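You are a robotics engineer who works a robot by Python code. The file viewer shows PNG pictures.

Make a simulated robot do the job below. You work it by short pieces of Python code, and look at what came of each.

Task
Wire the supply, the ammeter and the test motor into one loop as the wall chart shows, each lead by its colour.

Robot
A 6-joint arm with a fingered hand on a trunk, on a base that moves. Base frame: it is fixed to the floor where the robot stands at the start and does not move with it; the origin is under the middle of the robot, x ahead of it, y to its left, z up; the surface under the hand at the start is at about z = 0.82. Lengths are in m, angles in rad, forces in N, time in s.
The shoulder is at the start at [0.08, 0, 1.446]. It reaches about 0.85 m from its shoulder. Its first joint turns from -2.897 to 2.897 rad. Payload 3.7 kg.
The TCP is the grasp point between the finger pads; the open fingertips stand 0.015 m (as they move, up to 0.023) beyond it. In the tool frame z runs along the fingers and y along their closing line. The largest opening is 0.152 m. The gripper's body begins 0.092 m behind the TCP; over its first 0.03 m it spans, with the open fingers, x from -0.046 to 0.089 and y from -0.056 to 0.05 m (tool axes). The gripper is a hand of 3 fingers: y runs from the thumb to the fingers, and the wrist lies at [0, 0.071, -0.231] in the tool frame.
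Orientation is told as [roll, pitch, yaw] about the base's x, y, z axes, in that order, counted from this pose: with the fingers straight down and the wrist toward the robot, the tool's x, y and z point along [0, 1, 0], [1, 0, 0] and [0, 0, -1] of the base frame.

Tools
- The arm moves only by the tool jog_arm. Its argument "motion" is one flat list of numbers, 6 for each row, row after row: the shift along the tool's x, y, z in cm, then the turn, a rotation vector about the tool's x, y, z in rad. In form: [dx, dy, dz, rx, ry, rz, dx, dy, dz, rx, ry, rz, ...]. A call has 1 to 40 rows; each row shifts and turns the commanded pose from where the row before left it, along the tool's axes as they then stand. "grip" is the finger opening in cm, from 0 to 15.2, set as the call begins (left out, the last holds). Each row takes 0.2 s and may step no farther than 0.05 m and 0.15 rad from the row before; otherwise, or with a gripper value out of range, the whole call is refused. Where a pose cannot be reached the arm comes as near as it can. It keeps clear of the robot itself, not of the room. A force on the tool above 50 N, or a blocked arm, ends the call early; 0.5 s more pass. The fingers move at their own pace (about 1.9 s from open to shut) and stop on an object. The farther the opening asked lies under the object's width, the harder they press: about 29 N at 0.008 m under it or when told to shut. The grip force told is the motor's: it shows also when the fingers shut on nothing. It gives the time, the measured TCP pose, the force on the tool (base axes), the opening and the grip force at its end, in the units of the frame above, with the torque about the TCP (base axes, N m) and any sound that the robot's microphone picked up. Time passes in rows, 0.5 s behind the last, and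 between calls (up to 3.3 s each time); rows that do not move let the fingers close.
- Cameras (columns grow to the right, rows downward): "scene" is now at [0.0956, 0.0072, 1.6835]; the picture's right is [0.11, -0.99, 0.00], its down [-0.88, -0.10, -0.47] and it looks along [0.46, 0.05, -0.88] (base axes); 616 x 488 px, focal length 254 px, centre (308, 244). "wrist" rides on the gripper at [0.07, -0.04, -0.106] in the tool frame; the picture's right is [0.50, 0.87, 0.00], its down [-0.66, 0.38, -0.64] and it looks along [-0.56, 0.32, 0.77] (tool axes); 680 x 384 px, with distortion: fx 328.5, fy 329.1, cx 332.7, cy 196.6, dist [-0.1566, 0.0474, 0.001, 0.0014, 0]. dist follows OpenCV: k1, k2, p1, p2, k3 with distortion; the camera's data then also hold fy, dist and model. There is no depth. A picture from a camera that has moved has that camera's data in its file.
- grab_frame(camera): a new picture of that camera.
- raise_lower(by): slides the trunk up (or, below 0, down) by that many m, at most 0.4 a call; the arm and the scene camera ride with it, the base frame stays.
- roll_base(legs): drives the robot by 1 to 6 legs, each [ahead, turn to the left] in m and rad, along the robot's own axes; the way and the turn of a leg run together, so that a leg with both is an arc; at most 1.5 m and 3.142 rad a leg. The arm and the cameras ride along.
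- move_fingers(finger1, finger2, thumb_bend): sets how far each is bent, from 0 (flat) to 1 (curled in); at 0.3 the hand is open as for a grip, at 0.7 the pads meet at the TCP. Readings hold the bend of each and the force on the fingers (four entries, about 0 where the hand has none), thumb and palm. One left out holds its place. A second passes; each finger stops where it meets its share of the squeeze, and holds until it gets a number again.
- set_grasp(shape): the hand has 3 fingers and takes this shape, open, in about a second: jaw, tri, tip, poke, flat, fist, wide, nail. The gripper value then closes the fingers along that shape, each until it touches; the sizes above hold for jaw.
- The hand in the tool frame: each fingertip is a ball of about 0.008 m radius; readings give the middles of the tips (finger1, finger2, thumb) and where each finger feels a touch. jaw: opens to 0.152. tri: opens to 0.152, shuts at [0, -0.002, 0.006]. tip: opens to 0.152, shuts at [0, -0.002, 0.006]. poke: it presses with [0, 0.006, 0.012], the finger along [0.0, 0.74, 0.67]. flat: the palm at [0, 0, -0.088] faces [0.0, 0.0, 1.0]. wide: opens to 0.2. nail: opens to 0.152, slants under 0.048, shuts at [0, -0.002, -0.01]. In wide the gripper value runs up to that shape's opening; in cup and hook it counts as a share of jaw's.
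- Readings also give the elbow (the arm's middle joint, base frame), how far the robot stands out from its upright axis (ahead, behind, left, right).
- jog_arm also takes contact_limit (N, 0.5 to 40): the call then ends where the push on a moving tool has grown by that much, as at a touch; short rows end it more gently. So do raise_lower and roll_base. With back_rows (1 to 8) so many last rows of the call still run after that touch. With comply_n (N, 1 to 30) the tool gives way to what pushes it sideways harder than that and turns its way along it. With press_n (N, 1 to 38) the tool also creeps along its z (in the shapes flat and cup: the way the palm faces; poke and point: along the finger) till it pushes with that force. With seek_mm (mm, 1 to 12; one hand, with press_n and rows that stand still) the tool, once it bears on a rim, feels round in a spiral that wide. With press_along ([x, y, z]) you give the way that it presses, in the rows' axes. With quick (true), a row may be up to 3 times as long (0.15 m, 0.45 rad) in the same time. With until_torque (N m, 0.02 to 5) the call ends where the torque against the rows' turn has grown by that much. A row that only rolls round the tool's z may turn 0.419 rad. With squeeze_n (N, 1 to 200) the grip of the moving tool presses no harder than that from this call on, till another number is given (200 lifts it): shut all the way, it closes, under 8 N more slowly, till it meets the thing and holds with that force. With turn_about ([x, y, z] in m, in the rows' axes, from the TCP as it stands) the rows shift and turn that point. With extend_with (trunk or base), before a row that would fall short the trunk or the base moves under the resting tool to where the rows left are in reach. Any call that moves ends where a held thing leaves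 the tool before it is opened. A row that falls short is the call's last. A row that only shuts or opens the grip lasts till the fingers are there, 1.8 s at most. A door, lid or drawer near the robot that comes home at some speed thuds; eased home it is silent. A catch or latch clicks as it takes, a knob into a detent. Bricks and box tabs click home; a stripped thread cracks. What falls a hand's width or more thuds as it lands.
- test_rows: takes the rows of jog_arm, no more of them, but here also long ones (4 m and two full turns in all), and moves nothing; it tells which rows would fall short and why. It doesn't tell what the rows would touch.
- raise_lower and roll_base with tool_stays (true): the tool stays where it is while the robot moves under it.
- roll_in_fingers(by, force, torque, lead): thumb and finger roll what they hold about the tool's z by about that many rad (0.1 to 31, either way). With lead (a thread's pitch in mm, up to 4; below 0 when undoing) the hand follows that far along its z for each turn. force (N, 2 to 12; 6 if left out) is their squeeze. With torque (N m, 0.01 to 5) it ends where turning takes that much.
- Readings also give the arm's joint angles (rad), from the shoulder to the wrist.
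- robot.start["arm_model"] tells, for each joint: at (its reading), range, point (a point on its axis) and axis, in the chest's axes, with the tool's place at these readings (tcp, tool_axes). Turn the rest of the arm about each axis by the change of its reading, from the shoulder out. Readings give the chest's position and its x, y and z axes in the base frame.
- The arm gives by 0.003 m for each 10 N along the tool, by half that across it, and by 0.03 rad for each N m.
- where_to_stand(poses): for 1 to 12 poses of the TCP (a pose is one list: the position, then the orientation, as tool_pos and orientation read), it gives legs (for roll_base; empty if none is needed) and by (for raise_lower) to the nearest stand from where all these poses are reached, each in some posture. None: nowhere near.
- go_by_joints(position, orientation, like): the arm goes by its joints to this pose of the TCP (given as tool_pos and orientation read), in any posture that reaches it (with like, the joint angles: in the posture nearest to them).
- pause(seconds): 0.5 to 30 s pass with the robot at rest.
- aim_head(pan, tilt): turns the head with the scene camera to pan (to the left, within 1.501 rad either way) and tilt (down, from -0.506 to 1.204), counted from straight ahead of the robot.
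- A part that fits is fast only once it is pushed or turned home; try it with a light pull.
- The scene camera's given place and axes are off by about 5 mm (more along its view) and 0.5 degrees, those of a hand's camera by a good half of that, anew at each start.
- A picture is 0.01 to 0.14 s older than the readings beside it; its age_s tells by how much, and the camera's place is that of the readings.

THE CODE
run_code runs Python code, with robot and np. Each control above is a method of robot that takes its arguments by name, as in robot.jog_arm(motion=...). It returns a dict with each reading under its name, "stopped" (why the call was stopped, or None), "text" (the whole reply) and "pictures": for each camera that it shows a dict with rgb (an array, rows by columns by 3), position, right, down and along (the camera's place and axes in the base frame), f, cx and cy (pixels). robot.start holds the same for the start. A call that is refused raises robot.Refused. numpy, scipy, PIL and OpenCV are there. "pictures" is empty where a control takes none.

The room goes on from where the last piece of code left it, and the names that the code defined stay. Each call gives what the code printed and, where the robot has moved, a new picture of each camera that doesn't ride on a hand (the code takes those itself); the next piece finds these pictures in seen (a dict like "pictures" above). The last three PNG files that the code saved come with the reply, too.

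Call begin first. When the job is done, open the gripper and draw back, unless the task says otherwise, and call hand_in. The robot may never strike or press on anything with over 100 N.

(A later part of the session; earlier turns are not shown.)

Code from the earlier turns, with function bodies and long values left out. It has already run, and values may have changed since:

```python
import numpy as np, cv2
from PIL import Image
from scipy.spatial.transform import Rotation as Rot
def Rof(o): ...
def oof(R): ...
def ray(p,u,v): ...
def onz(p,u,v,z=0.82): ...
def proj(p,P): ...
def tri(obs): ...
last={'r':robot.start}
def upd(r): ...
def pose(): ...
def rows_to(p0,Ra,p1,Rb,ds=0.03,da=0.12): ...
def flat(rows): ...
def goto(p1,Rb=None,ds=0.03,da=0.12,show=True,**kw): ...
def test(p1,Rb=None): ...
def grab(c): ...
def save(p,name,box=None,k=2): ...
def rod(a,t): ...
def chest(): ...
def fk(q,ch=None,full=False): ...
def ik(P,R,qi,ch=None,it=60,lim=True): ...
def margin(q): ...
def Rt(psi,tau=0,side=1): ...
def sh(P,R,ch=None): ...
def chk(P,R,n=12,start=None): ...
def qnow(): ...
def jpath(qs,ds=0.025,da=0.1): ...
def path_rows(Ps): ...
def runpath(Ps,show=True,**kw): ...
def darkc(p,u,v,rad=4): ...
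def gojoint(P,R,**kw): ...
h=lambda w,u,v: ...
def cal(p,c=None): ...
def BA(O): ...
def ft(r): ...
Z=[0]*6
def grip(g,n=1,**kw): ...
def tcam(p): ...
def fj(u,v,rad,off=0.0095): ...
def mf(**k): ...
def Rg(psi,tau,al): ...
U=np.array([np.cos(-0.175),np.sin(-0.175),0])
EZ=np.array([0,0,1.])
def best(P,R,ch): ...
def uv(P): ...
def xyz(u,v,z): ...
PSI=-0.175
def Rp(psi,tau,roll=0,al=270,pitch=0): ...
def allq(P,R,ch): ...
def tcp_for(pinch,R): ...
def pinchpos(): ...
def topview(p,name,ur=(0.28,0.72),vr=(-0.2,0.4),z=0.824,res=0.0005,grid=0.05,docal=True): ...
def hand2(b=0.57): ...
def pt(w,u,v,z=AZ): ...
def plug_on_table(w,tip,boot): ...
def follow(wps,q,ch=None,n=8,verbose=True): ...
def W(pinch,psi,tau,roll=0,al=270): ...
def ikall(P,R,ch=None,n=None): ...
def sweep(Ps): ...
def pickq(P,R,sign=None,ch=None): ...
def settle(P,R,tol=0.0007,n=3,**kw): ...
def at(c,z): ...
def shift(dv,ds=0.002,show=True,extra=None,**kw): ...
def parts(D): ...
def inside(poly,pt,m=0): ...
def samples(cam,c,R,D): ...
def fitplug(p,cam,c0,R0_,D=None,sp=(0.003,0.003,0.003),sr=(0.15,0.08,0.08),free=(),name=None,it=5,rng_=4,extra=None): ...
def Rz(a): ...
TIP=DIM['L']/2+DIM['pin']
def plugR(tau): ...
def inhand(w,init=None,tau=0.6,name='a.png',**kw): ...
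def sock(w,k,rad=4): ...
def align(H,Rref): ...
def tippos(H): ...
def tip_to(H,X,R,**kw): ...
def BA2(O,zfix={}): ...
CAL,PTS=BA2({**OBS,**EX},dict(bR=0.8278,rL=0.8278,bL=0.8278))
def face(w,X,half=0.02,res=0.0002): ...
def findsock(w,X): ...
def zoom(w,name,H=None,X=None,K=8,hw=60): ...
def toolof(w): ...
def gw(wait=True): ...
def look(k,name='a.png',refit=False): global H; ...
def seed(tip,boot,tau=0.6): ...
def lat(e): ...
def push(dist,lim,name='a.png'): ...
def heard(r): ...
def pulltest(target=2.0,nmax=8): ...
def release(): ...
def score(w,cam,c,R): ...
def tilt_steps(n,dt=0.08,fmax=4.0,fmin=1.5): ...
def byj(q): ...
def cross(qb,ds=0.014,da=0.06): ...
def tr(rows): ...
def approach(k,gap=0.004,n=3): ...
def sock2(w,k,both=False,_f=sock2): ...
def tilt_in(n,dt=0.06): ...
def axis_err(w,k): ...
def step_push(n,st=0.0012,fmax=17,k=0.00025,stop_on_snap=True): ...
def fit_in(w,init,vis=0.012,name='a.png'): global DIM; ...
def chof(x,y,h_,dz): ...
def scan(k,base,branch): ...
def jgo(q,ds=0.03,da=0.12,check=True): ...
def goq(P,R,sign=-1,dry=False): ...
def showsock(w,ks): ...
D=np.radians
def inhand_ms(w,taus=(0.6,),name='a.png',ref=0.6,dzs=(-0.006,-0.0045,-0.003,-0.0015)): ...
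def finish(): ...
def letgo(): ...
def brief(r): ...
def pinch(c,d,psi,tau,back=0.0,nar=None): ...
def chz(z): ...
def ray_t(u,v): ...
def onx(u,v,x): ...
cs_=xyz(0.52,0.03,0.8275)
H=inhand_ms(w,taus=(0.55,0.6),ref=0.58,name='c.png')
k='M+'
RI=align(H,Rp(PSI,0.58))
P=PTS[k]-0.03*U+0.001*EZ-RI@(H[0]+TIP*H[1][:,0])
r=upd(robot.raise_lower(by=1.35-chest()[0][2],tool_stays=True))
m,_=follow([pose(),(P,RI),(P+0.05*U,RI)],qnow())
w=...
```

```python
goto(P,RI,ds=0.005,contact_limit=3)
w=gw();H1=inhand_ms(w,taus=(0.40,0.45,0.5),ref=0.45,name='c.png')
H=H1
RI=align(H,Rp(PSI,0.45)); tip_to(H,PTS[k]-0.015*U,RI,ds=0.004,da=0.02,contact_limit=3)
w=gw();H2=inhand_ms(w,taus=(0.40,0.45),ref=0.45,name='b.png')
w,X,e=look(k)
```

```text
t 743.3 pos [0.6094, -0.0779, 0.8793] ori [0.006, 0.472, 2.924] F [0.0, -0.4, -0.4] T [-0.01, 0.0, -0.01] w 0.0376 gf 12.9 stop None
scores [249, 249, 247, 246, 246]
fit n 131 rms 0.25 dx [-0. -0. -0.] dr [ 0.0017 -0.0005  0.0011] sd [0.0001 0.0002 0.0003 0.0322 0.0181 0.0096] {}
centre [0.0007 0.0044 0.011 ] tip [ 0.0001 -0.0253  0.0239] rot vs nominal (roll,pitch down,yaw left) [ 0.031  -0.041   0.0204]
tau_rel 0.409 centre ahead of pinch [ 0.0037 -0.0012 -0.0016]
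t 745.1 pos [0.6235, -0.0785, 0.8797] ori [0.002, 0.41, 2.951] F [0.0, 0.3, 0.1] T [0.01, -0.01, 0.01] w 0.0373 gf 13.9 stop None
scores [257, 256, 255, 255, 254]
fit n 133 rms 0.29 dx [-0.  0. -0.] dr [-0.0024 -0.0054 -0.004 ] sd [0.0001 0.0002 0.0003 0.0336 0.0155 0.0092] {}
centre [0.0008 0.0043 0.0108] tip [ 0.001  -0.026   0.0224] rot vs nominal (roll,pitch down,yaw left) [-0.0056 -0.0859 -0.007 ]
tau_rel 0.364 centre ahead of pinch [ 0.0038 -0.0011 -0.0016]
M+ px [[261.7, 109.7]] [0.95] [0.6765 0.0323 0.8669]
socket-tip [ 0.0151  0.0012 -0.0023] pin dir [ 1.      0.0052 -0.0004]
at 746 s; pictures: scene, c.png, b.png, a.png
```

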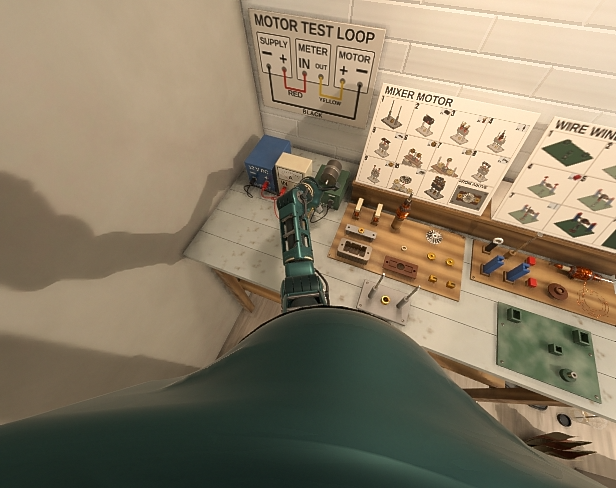

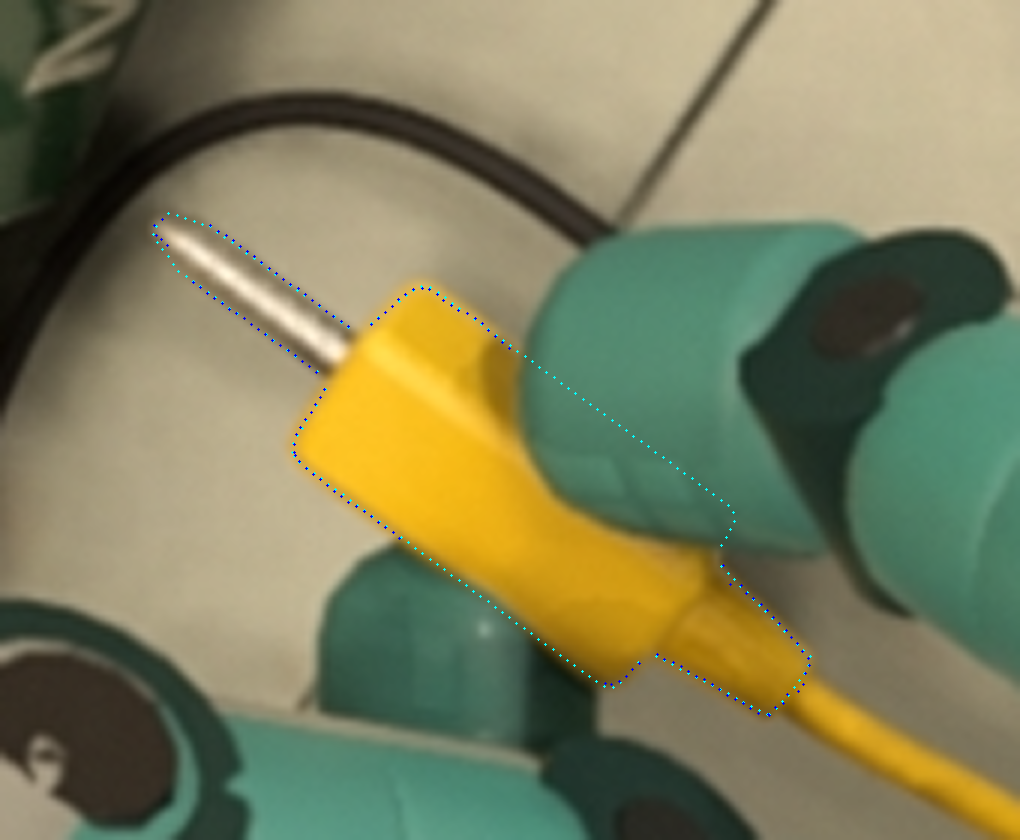

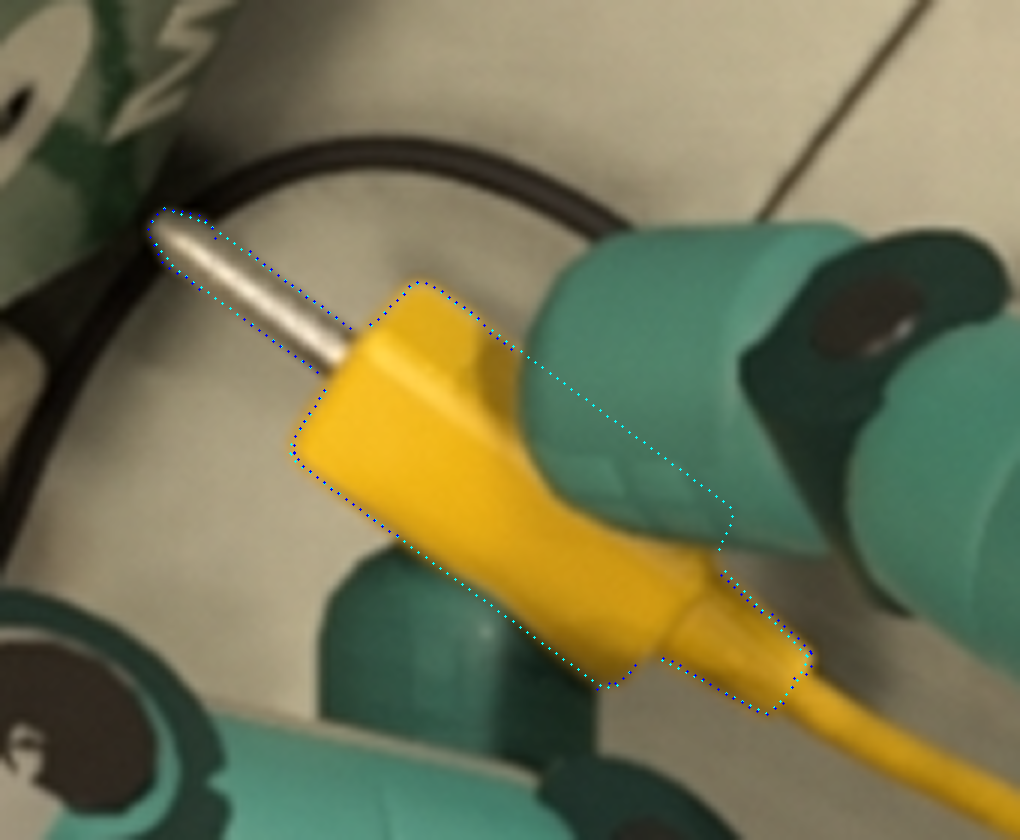

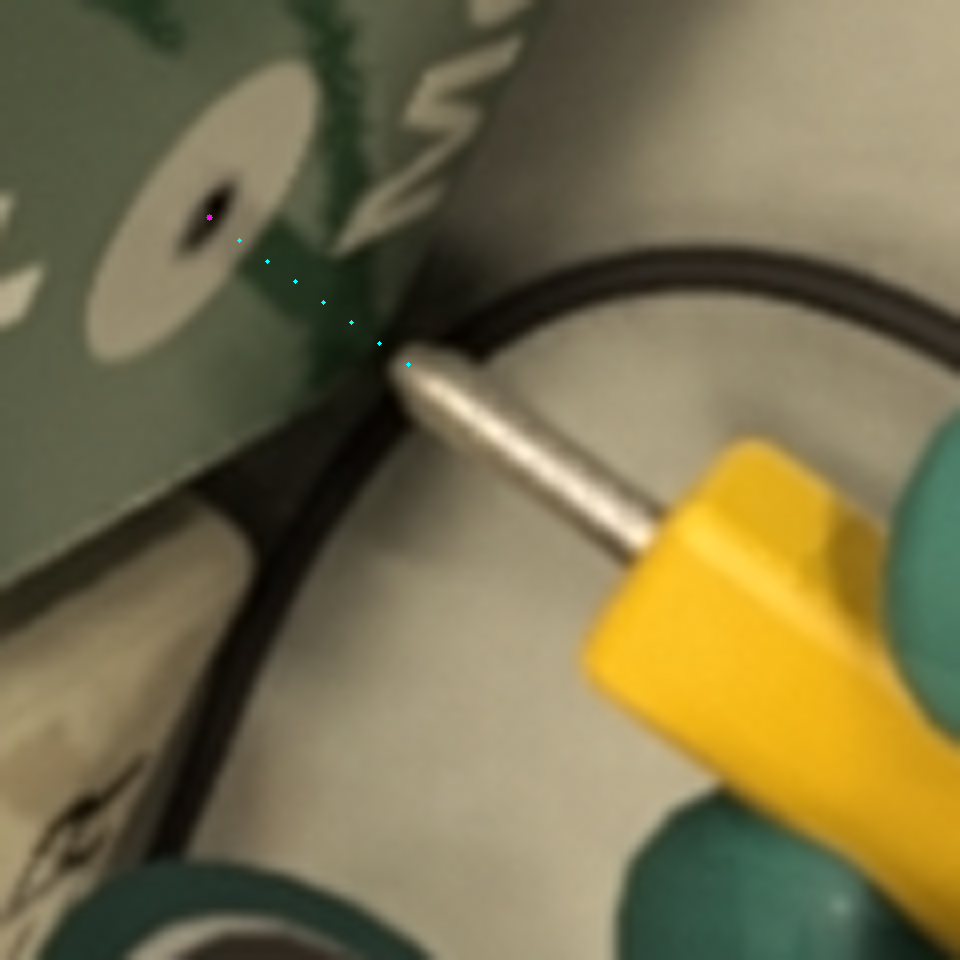

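```python
H=(0.35*H1[0]+0.65*H2[0],Rot.from_matrix([H1[1],H2[1]]).mean(weights=[0.35,0.65]).as_matrix())
e=X-(w['tp']+w['tR']@(H[0]+TIP*H[1][:,0]))
RI=align(H,Rp(PSI,0.39)); t_=tippos(H); tip_to(H,t_+lat(e)+0.004*U,RI,ds=0.002,da=0.01,contact_limit=3)
w,X,e=approach(k);save(w,'b.png')
```

```text
t 747.3 pos [0.6283, -0.0761, 0.876] ori [0.004, 0.376, 2.969] F [0.3, 0.7, -0.5] T [-0.01, -0.03, 0.0] w 0.0374 gf 13.3 stop None
M+ px [[265.8, 112.7]] [0.9] [0.6761 0.0316 0.8663]
socket-tip [ 0.0109 -0.0007  0.0011] pin dir [ 1.      0.0039 -0.0024]
t 749.0 pos [0.6353, -0.0783, 0.8764] ori [0.002, 0.376, 2.969] F [0.4, -0.2, 0.9] T [0.03, -0.02, 0.01] w 0.0375 gf 13.4 stop None
M+ px [[278.7, 121.6]] [0.87] [0.6757 0.0319 0.8664]
socket-tip [ 0.0044  0.0003 -0.001 ] pin dir [ 1.      0.0034 -0.0024]
t 749.9 pos [0.635, -0.0783, 0.8762] ori [0.002, 0.376, 2.969] F [-1.1, -0.2, -0.5] T [-0.01, 0.0, -0.02] w 0.0372 gf 13.2 stop None
M+ px [[278.3, 121.6]] [0.87] [0.6757 0.0319 0.8664]
socket-tip [ 0.0046  0.0003 -0.0009] pin dir [ 1.      0.0034 -0.0026]
t 751.0 pos [0.6351, -0.0775, 0.8764] ori [0.002, 0.378, 2.969] F [0.0, 1.3, 0.2] T [0.01, -0.02, 0.01] w 0.0376 gf 13.0 stop None
M+ px [[279.8, 122.6]] [0.87] [0.6761 0.0323 0.8667]
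socket-tip [ 0.0033 -0.0006  0.0008] pin dir [ 1.      0.0034 -0.003 ]
at 752 s; pictures: scene, a.png, b.png
```

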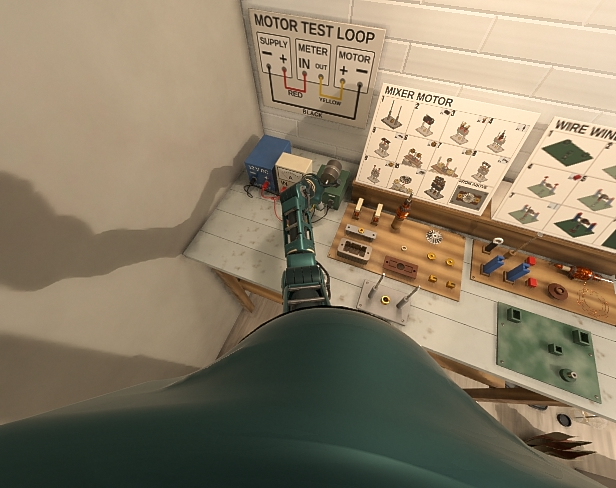

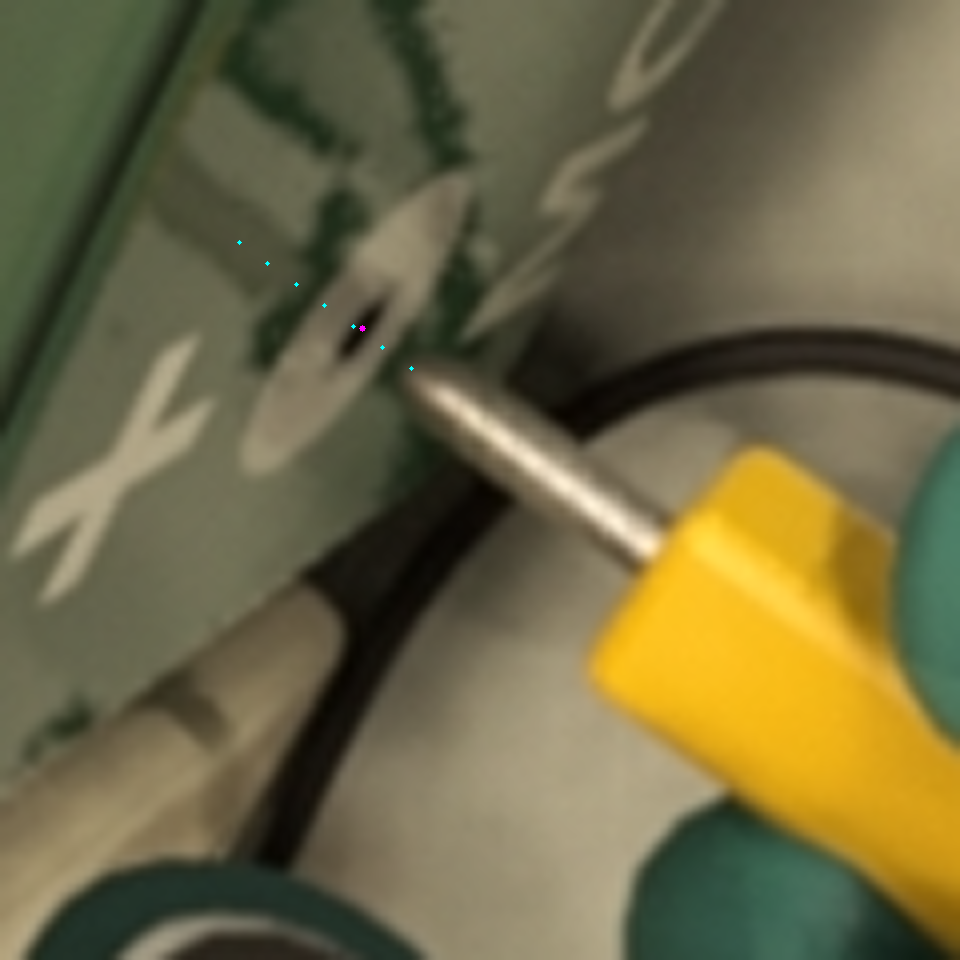

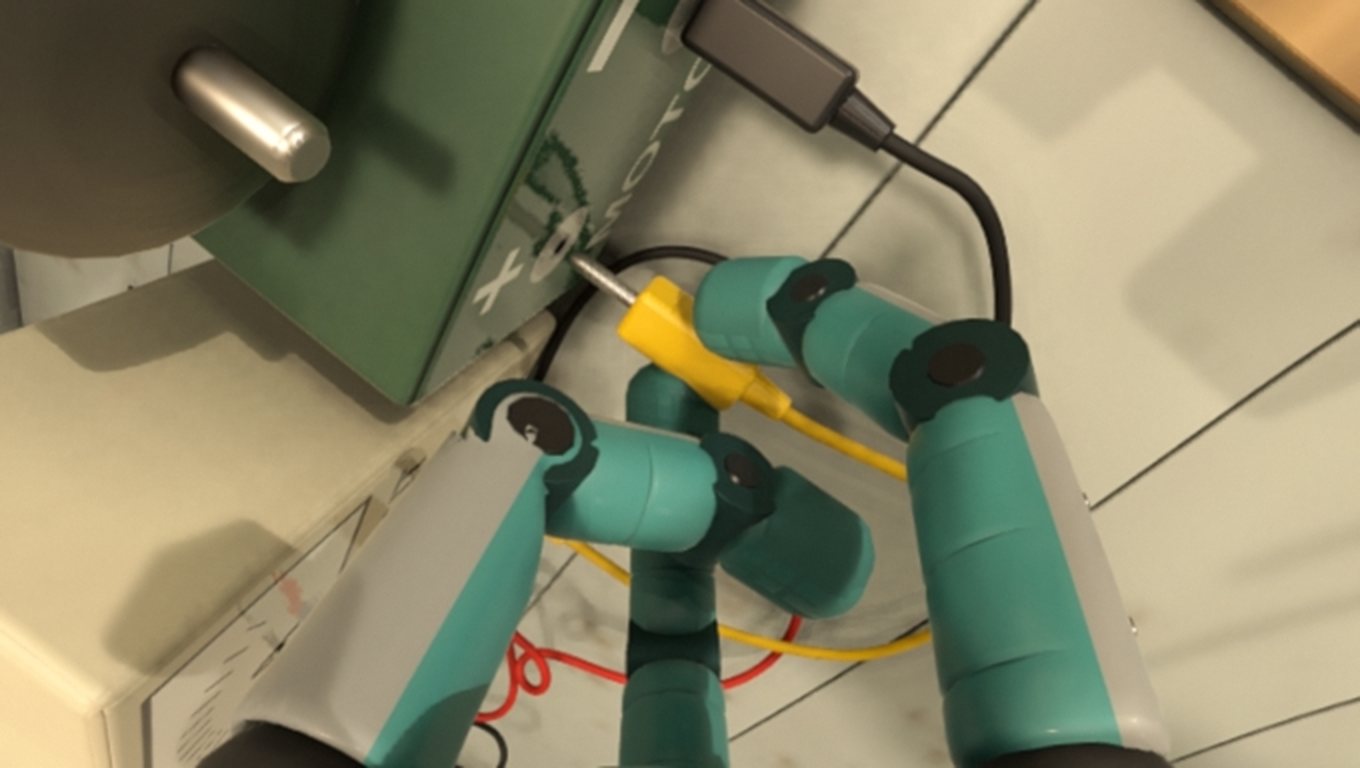

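```python
shift(0.0063*U+lat(e)*0.5,ds=0.001,contact_limit=2.5,extra=[Z,Z,Z]); step_push(9,st=0.0013,fmax=6.5,k=0.00025)
w=gw();zoom(w,'a.png',H,K=6);save(w,'b.png')
```

```text
t 753.9 pos [0.6418, -0.0778, 0.8746] ori [0.002, 0.376, 2.969] F [0.0, 0.2, -1.0] T [-0.01, 0.02, -0.02] w 0.0374 gf 13.5 stop None
pinch [0.6423 0.0329 0.8656] F [-0.7  0.6 -0. ] [12.6, 13.0, 0.1]  []
pinch [0.6437 0.0332 0.8646] F [-1.8  0.4 -0.3] [12.3, 12.6, 0.0]  []
pinch [0.6445 0.033  0.8652] F [-2.7  0.2 -0. ] [12.2, 12.6, 0.1]  []
pinch [0.6464 0.0349 0.8634] F [-4.1  0.6  0.4] [12.0, 12.5, 0.0]  []
pinch [0.6476 0.0344 0.8639] F [-2.8  0.  -0.2] [12.4, 12.7, 0.0]  []
pinch [0.6488 0.0342 0.8644] F [-2.9  0.1 -0. ] [12.3, 12.5, 0.0]  []
pinch [0.6493 0.0346 0.864 ] F [-3.6 -0.1  0.1] [12.4, 12.5, 0.1]  []
pinch [0.6497 0.0346 0.8638] F [-5.   0.1  0.4] [12.5, 12.4, 0.0]  []
pinch [0.6508 0.0359 0.8642] F [-6.   0.   0.7] [12.8, 12.4, 0.0]  []
at 763 s; pictures: scene, a.png, b.png
```

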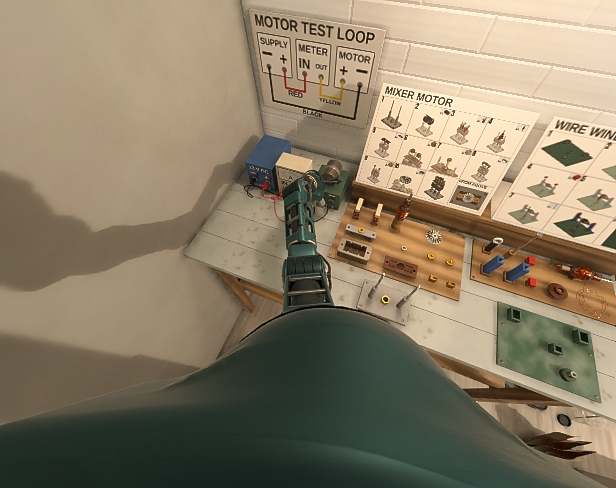

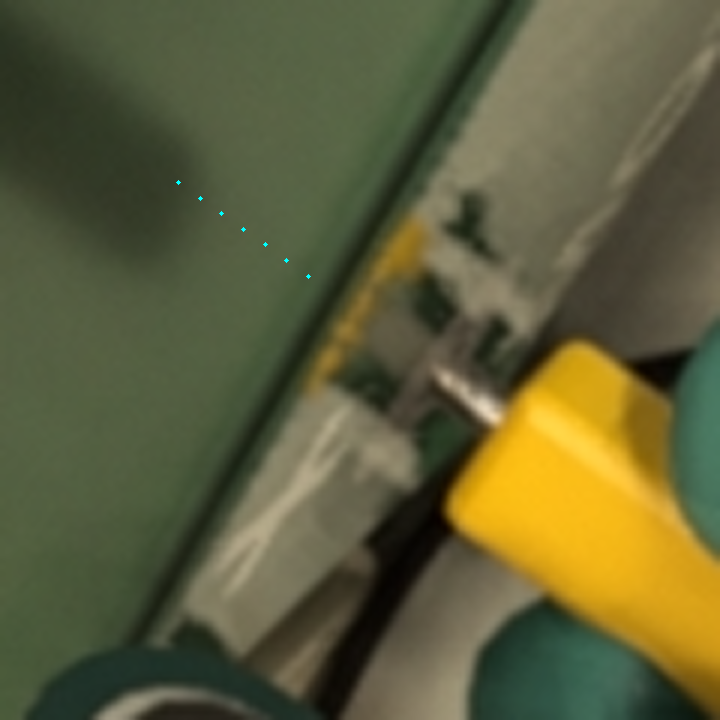

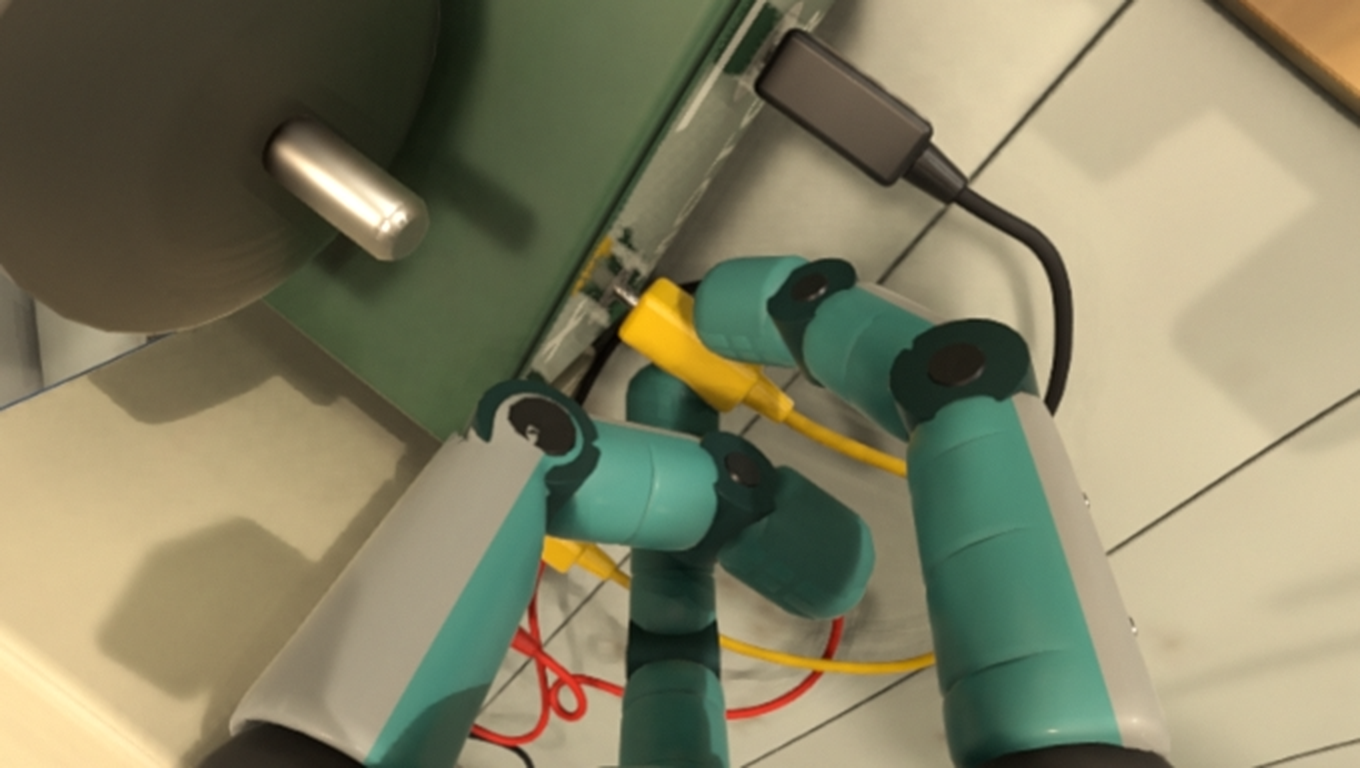

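```python
ok=finish();print(ok)
```

```text
w 0.039 bend [0.67, 0.68, 1.0] tips [[0.0116, 0.0072, 0.0065], [-0.0122, 0.0063, 0.0068], [0.0, 0.0296, -0.0414]] ff [14.0, 13.7, 0.1, 0.1, 0.0, 0.1]
pinch [0.6531 0.0344 0.8645] F [-8.1 -0.4  0.7] [13.7, 13.6, 0.0]  []
pinch [0.6534 0.0342 0.8644] F [-8.8 -0.1  1.1] [13.7, 13.7, 0.0]  []
pinch [0.6533 0.0343 0.8647] F [-10.4   0.2   0.6] [13.5, 13.2, 0.0]  []
pinch [0.6535 0.0344 0.8649] F [-11.5  -0.2   0.9] [13.4, 12.9, 0.0]  []
pinch [0.6577 0.0344 0.8654] F [-9.  -0.2  0.6] [13.6, 13.2, 0.0]  ['heard: snap']
F [-5.7013 -0.0332  0.11  ] u 0.6574 []
F [-2.8495 -0.1382  0.14  ] u 0.6562 []
F [0.9367 0.0438 0.26  ] u 0.6558 []
F [2.5104 0.6774 0.93  ] u 0.6554 []
True
at 773 s; pictures: scene, a.png
```

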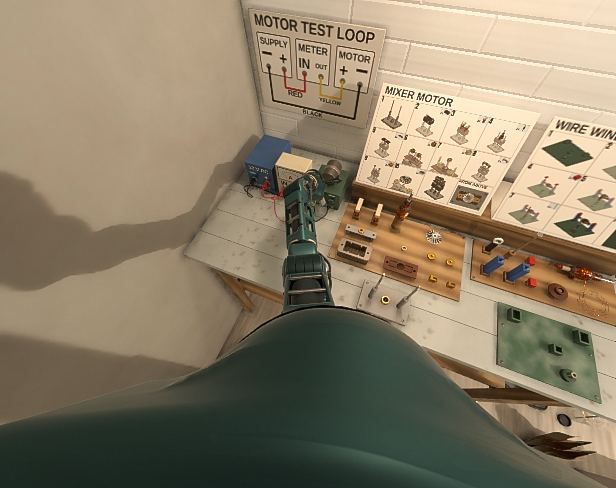

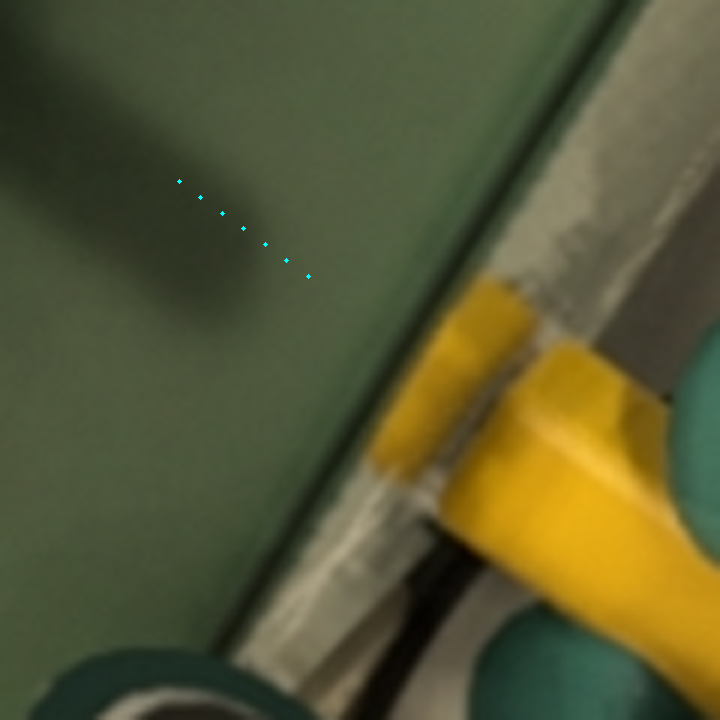

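```python
shift(0.001*U,extra=[Z,Z])
r=mf(finger1=0.635,finger2=0.625)
r=shift(0.03*EZ-0.014*U,ds=0.005,contact_limit=4);print(heard(r))
r=shift(0.035*EZ-0.06*U,ds=0.015);print(heard(r))
w=gw();save(w,'a.png')
P,R=W(xyz(0.55,0.14,0.93),PSI,0.6)
m,_=follow([pose(),(P,R)],qnow())
if m>0.1:
    goto(P,R,ds=0.015);w=gw();save(w,'b.png')
```

```text
t 774.1 pos [0.6553, -0.0803, 0.874] ori [0.004, 0.377, 2.97] F [1.2, -0.4, 1.0] T [0.02, 0.01, 0.05] w 0.0391 gf 14.5 stop None
w 0.0382 bend [0.62, 0.62, 0.99] tips [[0.0204, 0.0117, 0.0058], [-0.0203, 0.0119, 0.0066], [0.0, 0.0287, -0.0399]] ff [0.1, 0.0, 0.0, 0.1, 0.0, 0.0]
t 776.9 pos [0.641, -0.0768, 0.9046] ori [0.002, 0.377, 2.97] F [-1.3, 0.4, -0.3] T [0.02, -0.02, 0.0] w 0.038 gf 0.0 stop None
[]
t 778.3 pos [0.5815, -0.0691, 0.9383] ori [0.002, 0.379, 2.97] F [0.2, 0.3, 0.3] T [-0.01, 0.0, 0.0] w 0.038 gf 0.0 stop None
[]
  margins [0.48] maxstep 0.07 [[-0.3, 0.4, 1.5, -0.5, -1.0, -2.6], [-0.6, 0.4, 1.4, -1.0, -1.0, -2.1]]
t 780.8 pos [0.5679, 0.0431, 0.943] ori [-0.001, 0.603, 2.963] F [-1.1, 0.0, -0.4] T [0.01, 0.01, 0.01] w 0.0383 gf 0.0 stop None
at 781 s; pictures: scene, a.png, b.png
```

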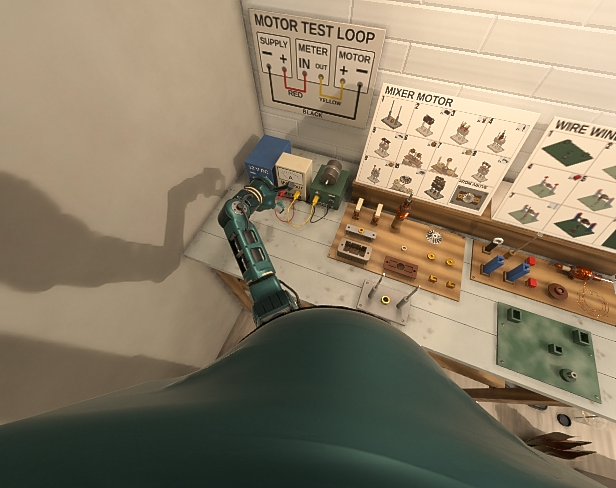

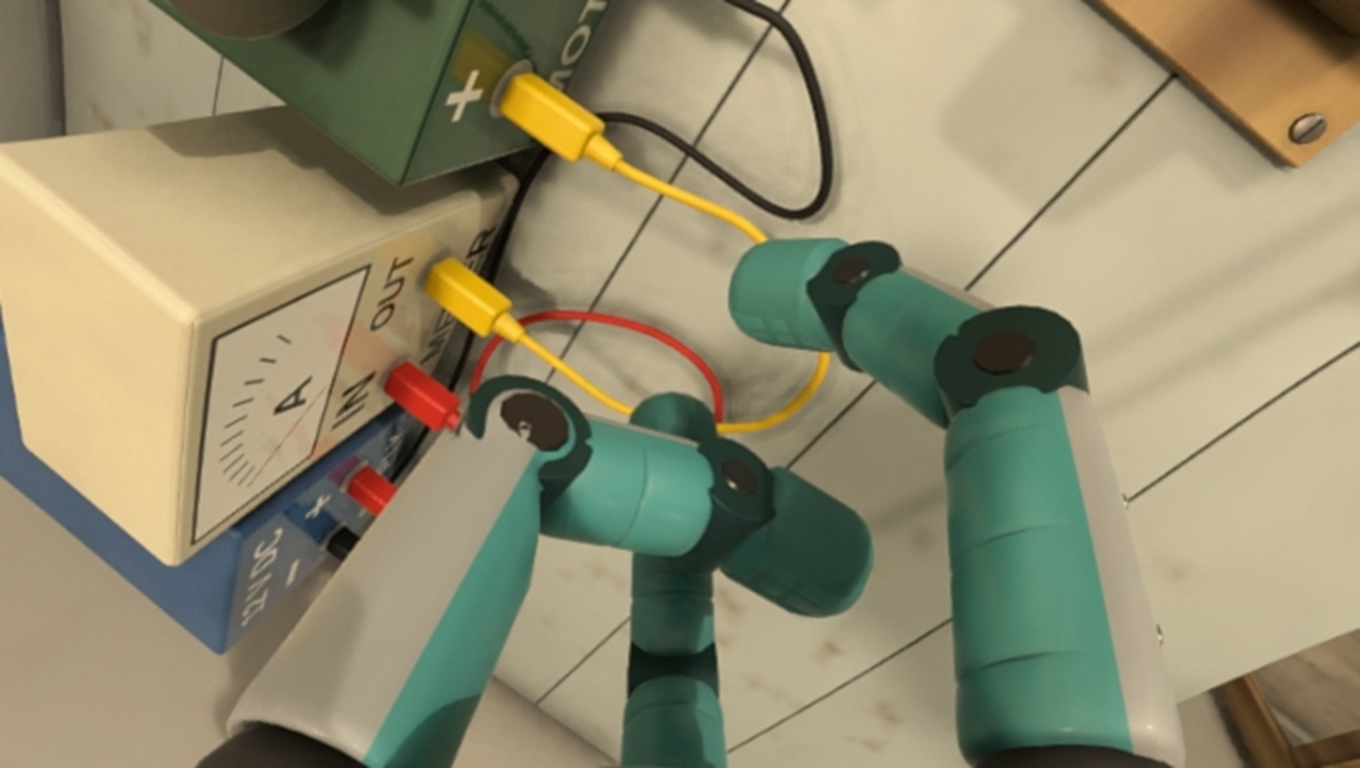

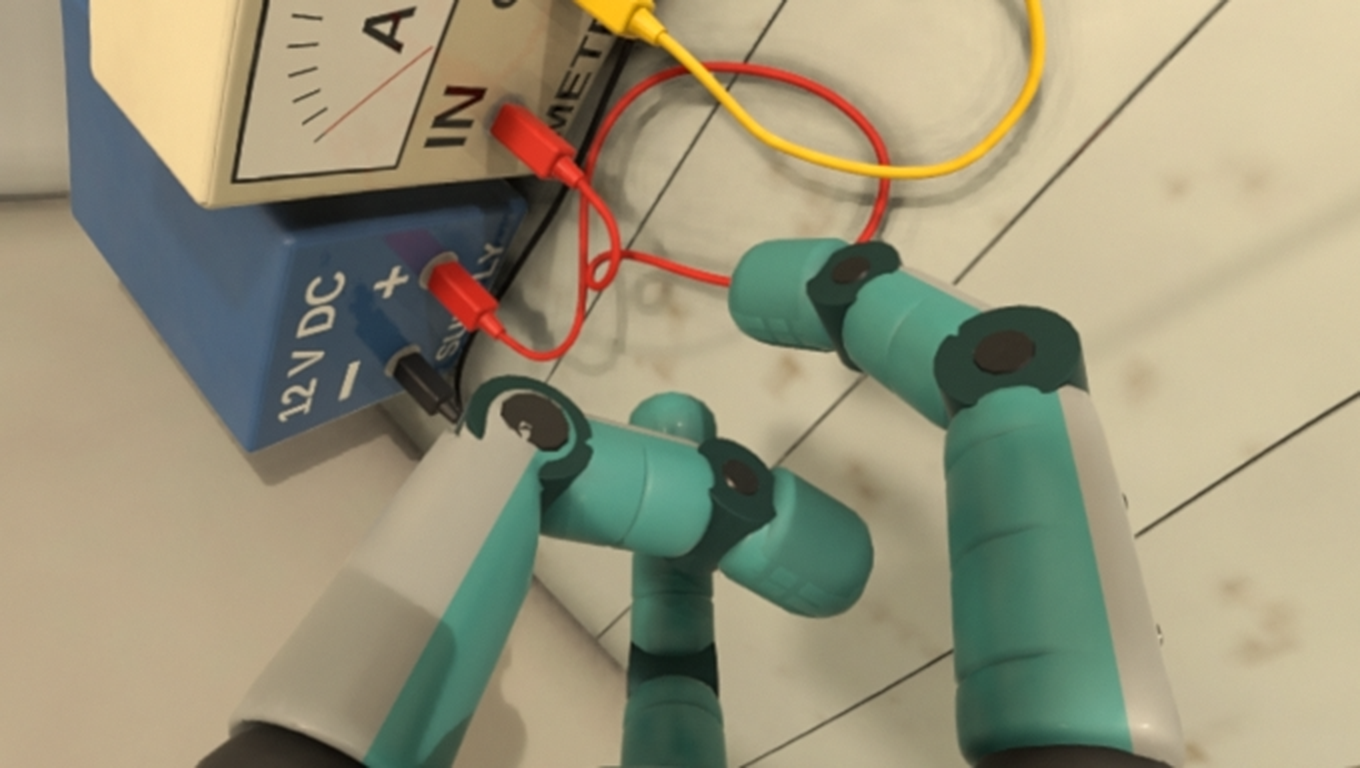

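```python
r=upd(robot.raise_lower(by=1.4456-chest()[0][2]));brief(r)
P,R=W(xyz(0.47,0.10,1.02),PSI,0.6)
m,_=follow([pose(),(P,R)],qnow())
if m>0.1: goto(P,R,ds=0.015)
mf(finger1=0.3,finger2=0.3)
r=upd(robot.set_grasp(shape='jaw'));brief(r);print(r['bend'],heard(r))
r=upd(robot.pause(seconds=3));print(heard(r))
w=gw();save(w,'a.png')
s=grab('scene');save(s,'b.png',box=(200,30,460,330),k=4)
s0=robot.start['pictures']['scene']
A=topview(s0,None,ur=(0.28,0.9),vr=(-0.75,0.38),res=0.001,grid=0);B=topview(s,None,ur=(0.28,0.9),vr=(-0.75,0.38),res=0.001,grid=0)
Image.fromarray(np.vstack([A,B])).save('c.png')
```

```text
t 782.9 pos [0.5677, 0.0424, 1.0345] ori [-0.003, 0.602, 2.963] F [0.1, 0.8, -0.2] T [0.0, 0.01, 0.03] w 0.0383 gf 0.1 stop None
  margins [0.8] maxstep 0.06 [[-0.6, 0.4, 1.4, -1.0, -1.0, -2.1], [-0.7, 0.2, 1.8, -1.0, -1.1, -2.2]]
t 784.6 pos [0.4816, 0.0171, 1.0316] ori [-0.002, 0.597, 2.967] F [-0.1, 0.3, -0.6] T [0.01, -0.03, 0.01] w 0.0379 gf 0.1 stop None
w 0.0683 bend [0.33, 0.33, 1.0] tips [[0.0682, 0.039, 0.0066], [-0.0677, 0.0385, 0.0069], [0.0, 0.0287, -0.0399]] ff [0.1, 0.0, 0.0, 0.0, 0.0, 0.0]
t 786.8 pos [0.4814, 0.0171, 1.0317] ori [0.0, 0.597, 2.967] F [0.8, 0.3, -0.5] T [0.04, 0.02, 0.0] w 0.1245 gf 0.0 stop None
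[0.35, 0.35, 0.43] []
[]
at 790 s; pictures: scene, a.png, b.png, c.png
```

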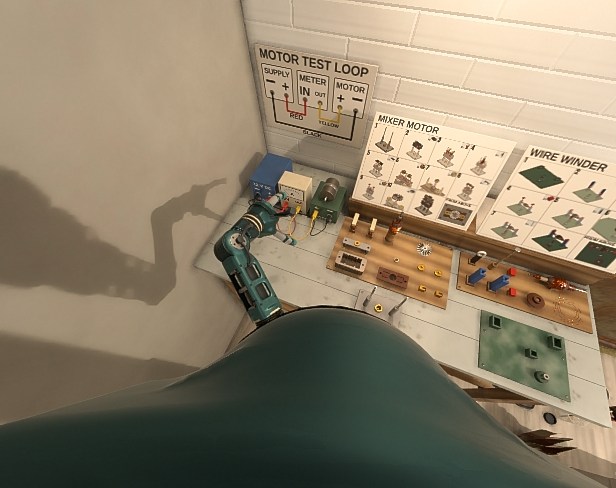

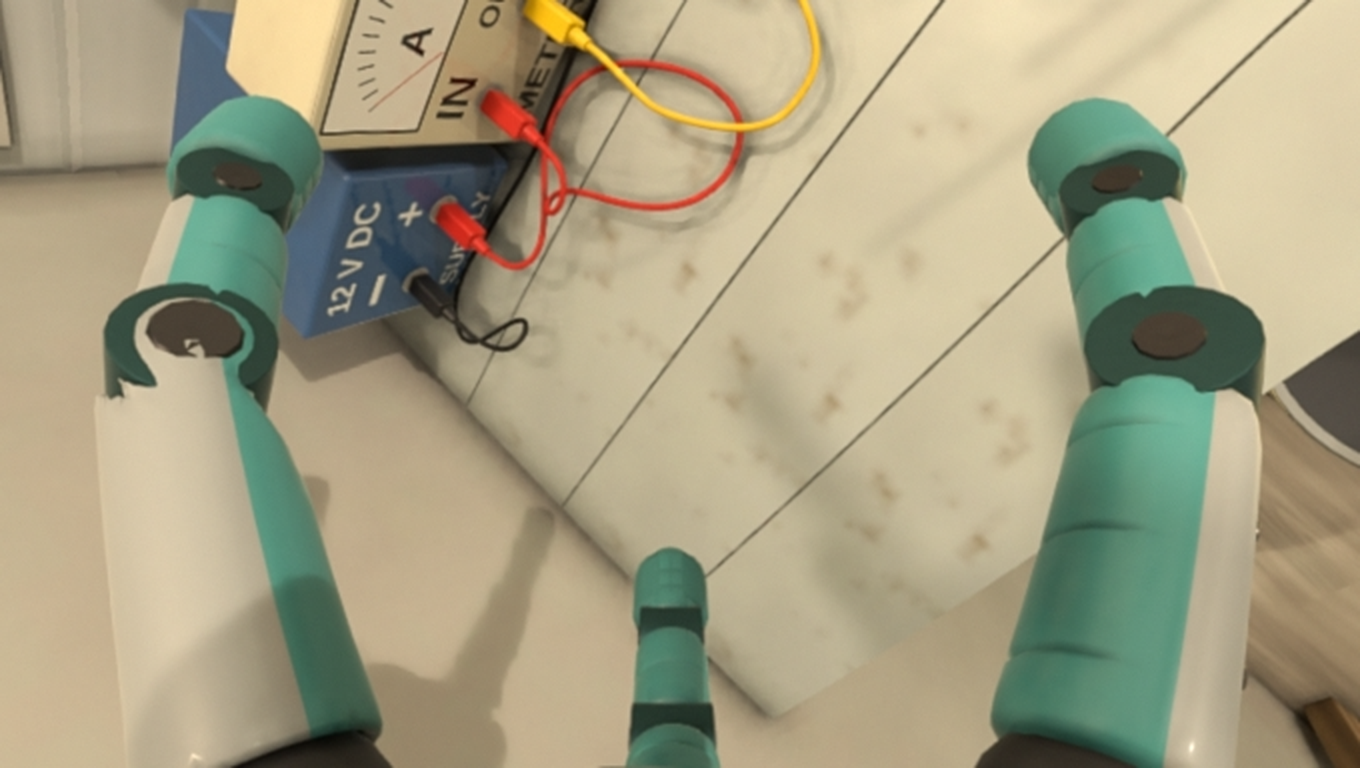

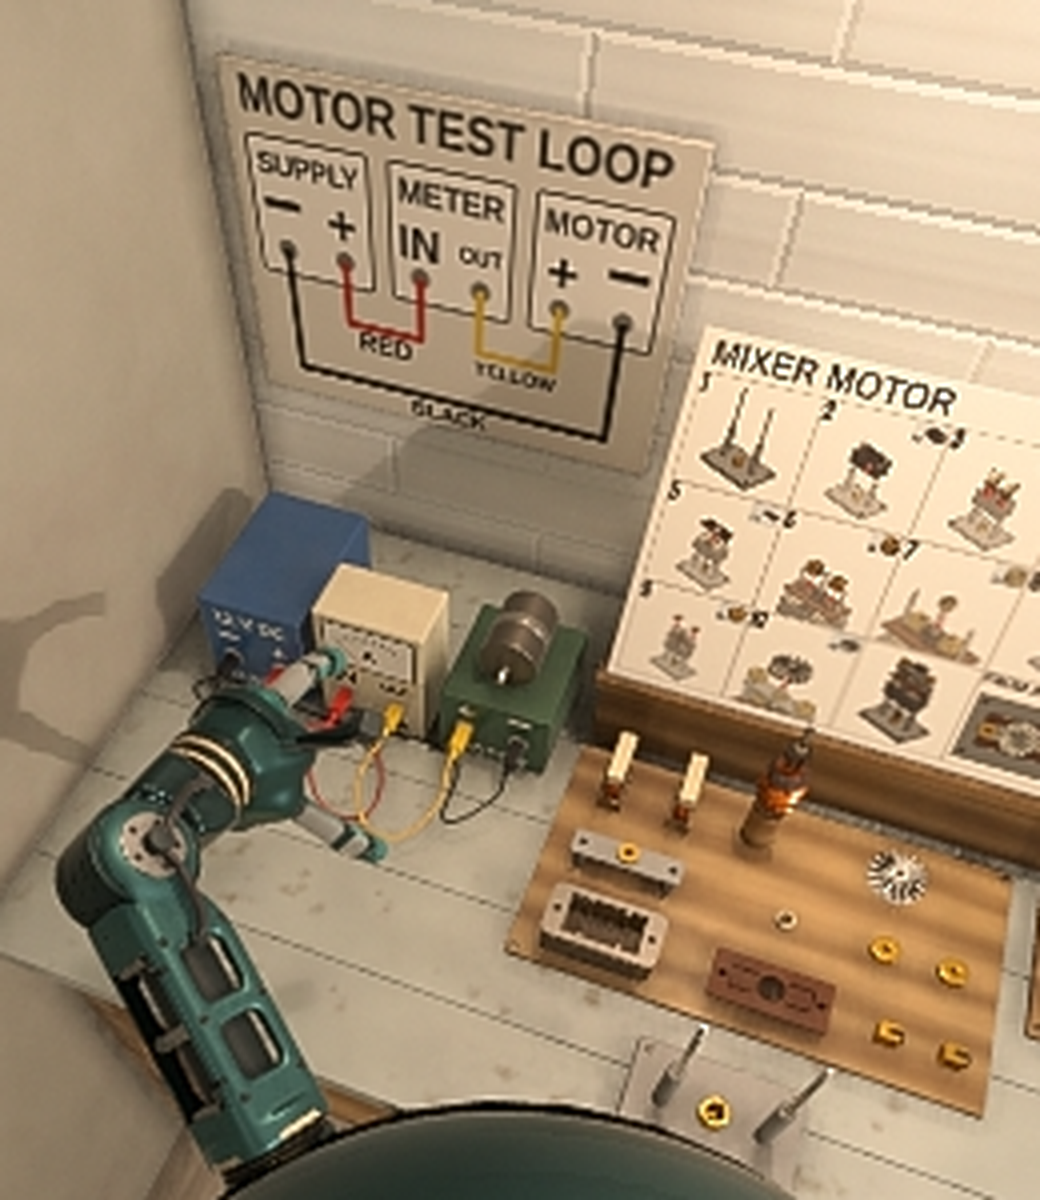

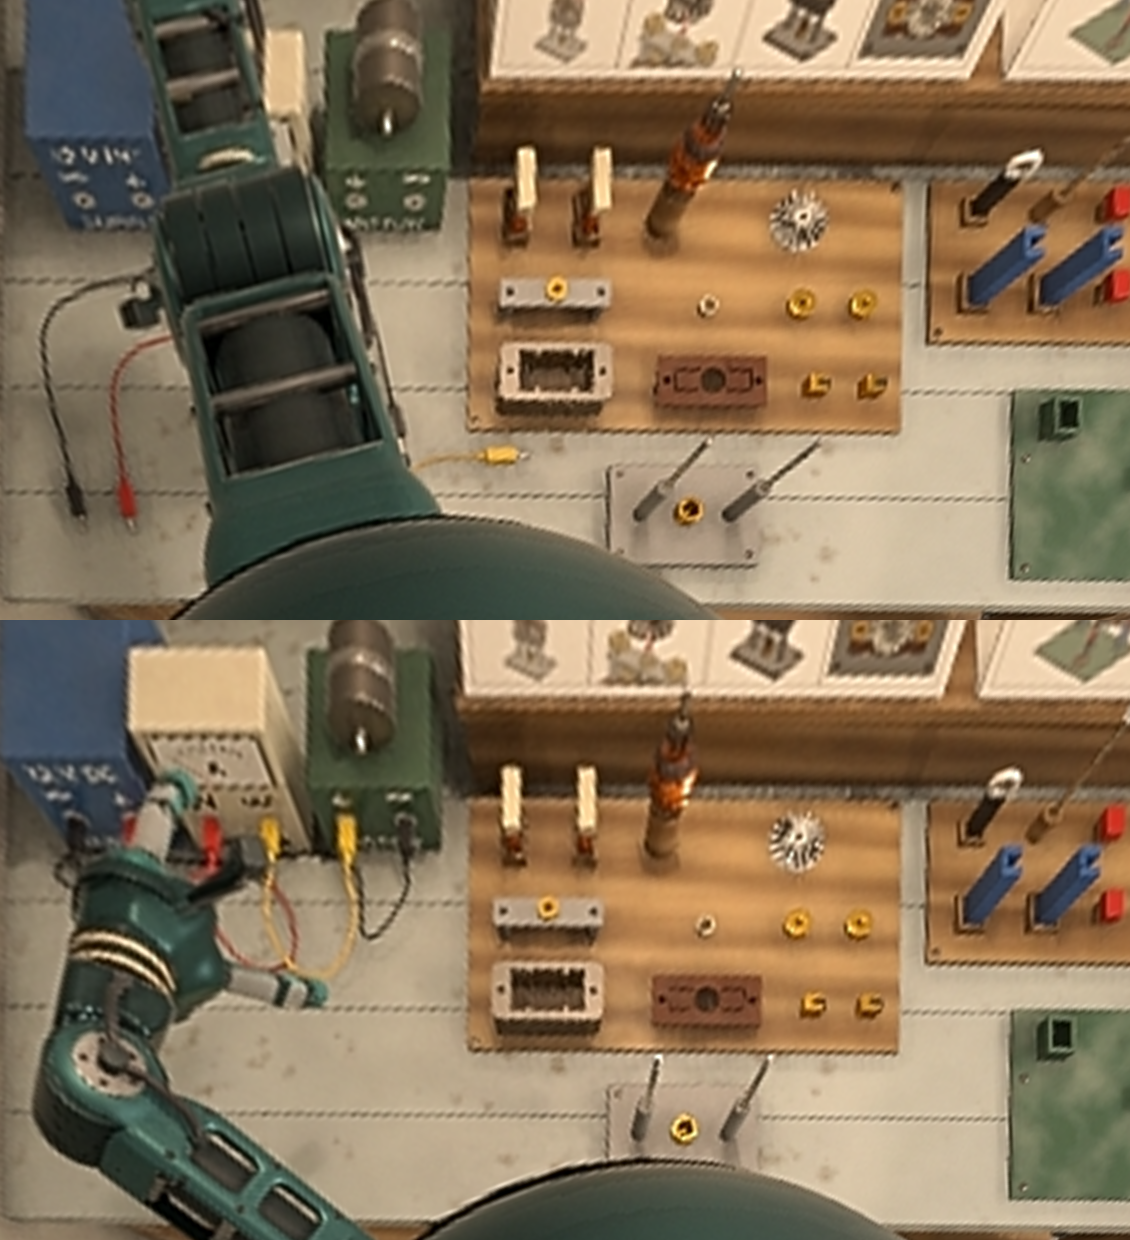

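Request:
hand_in()

```text
Handed in.
```

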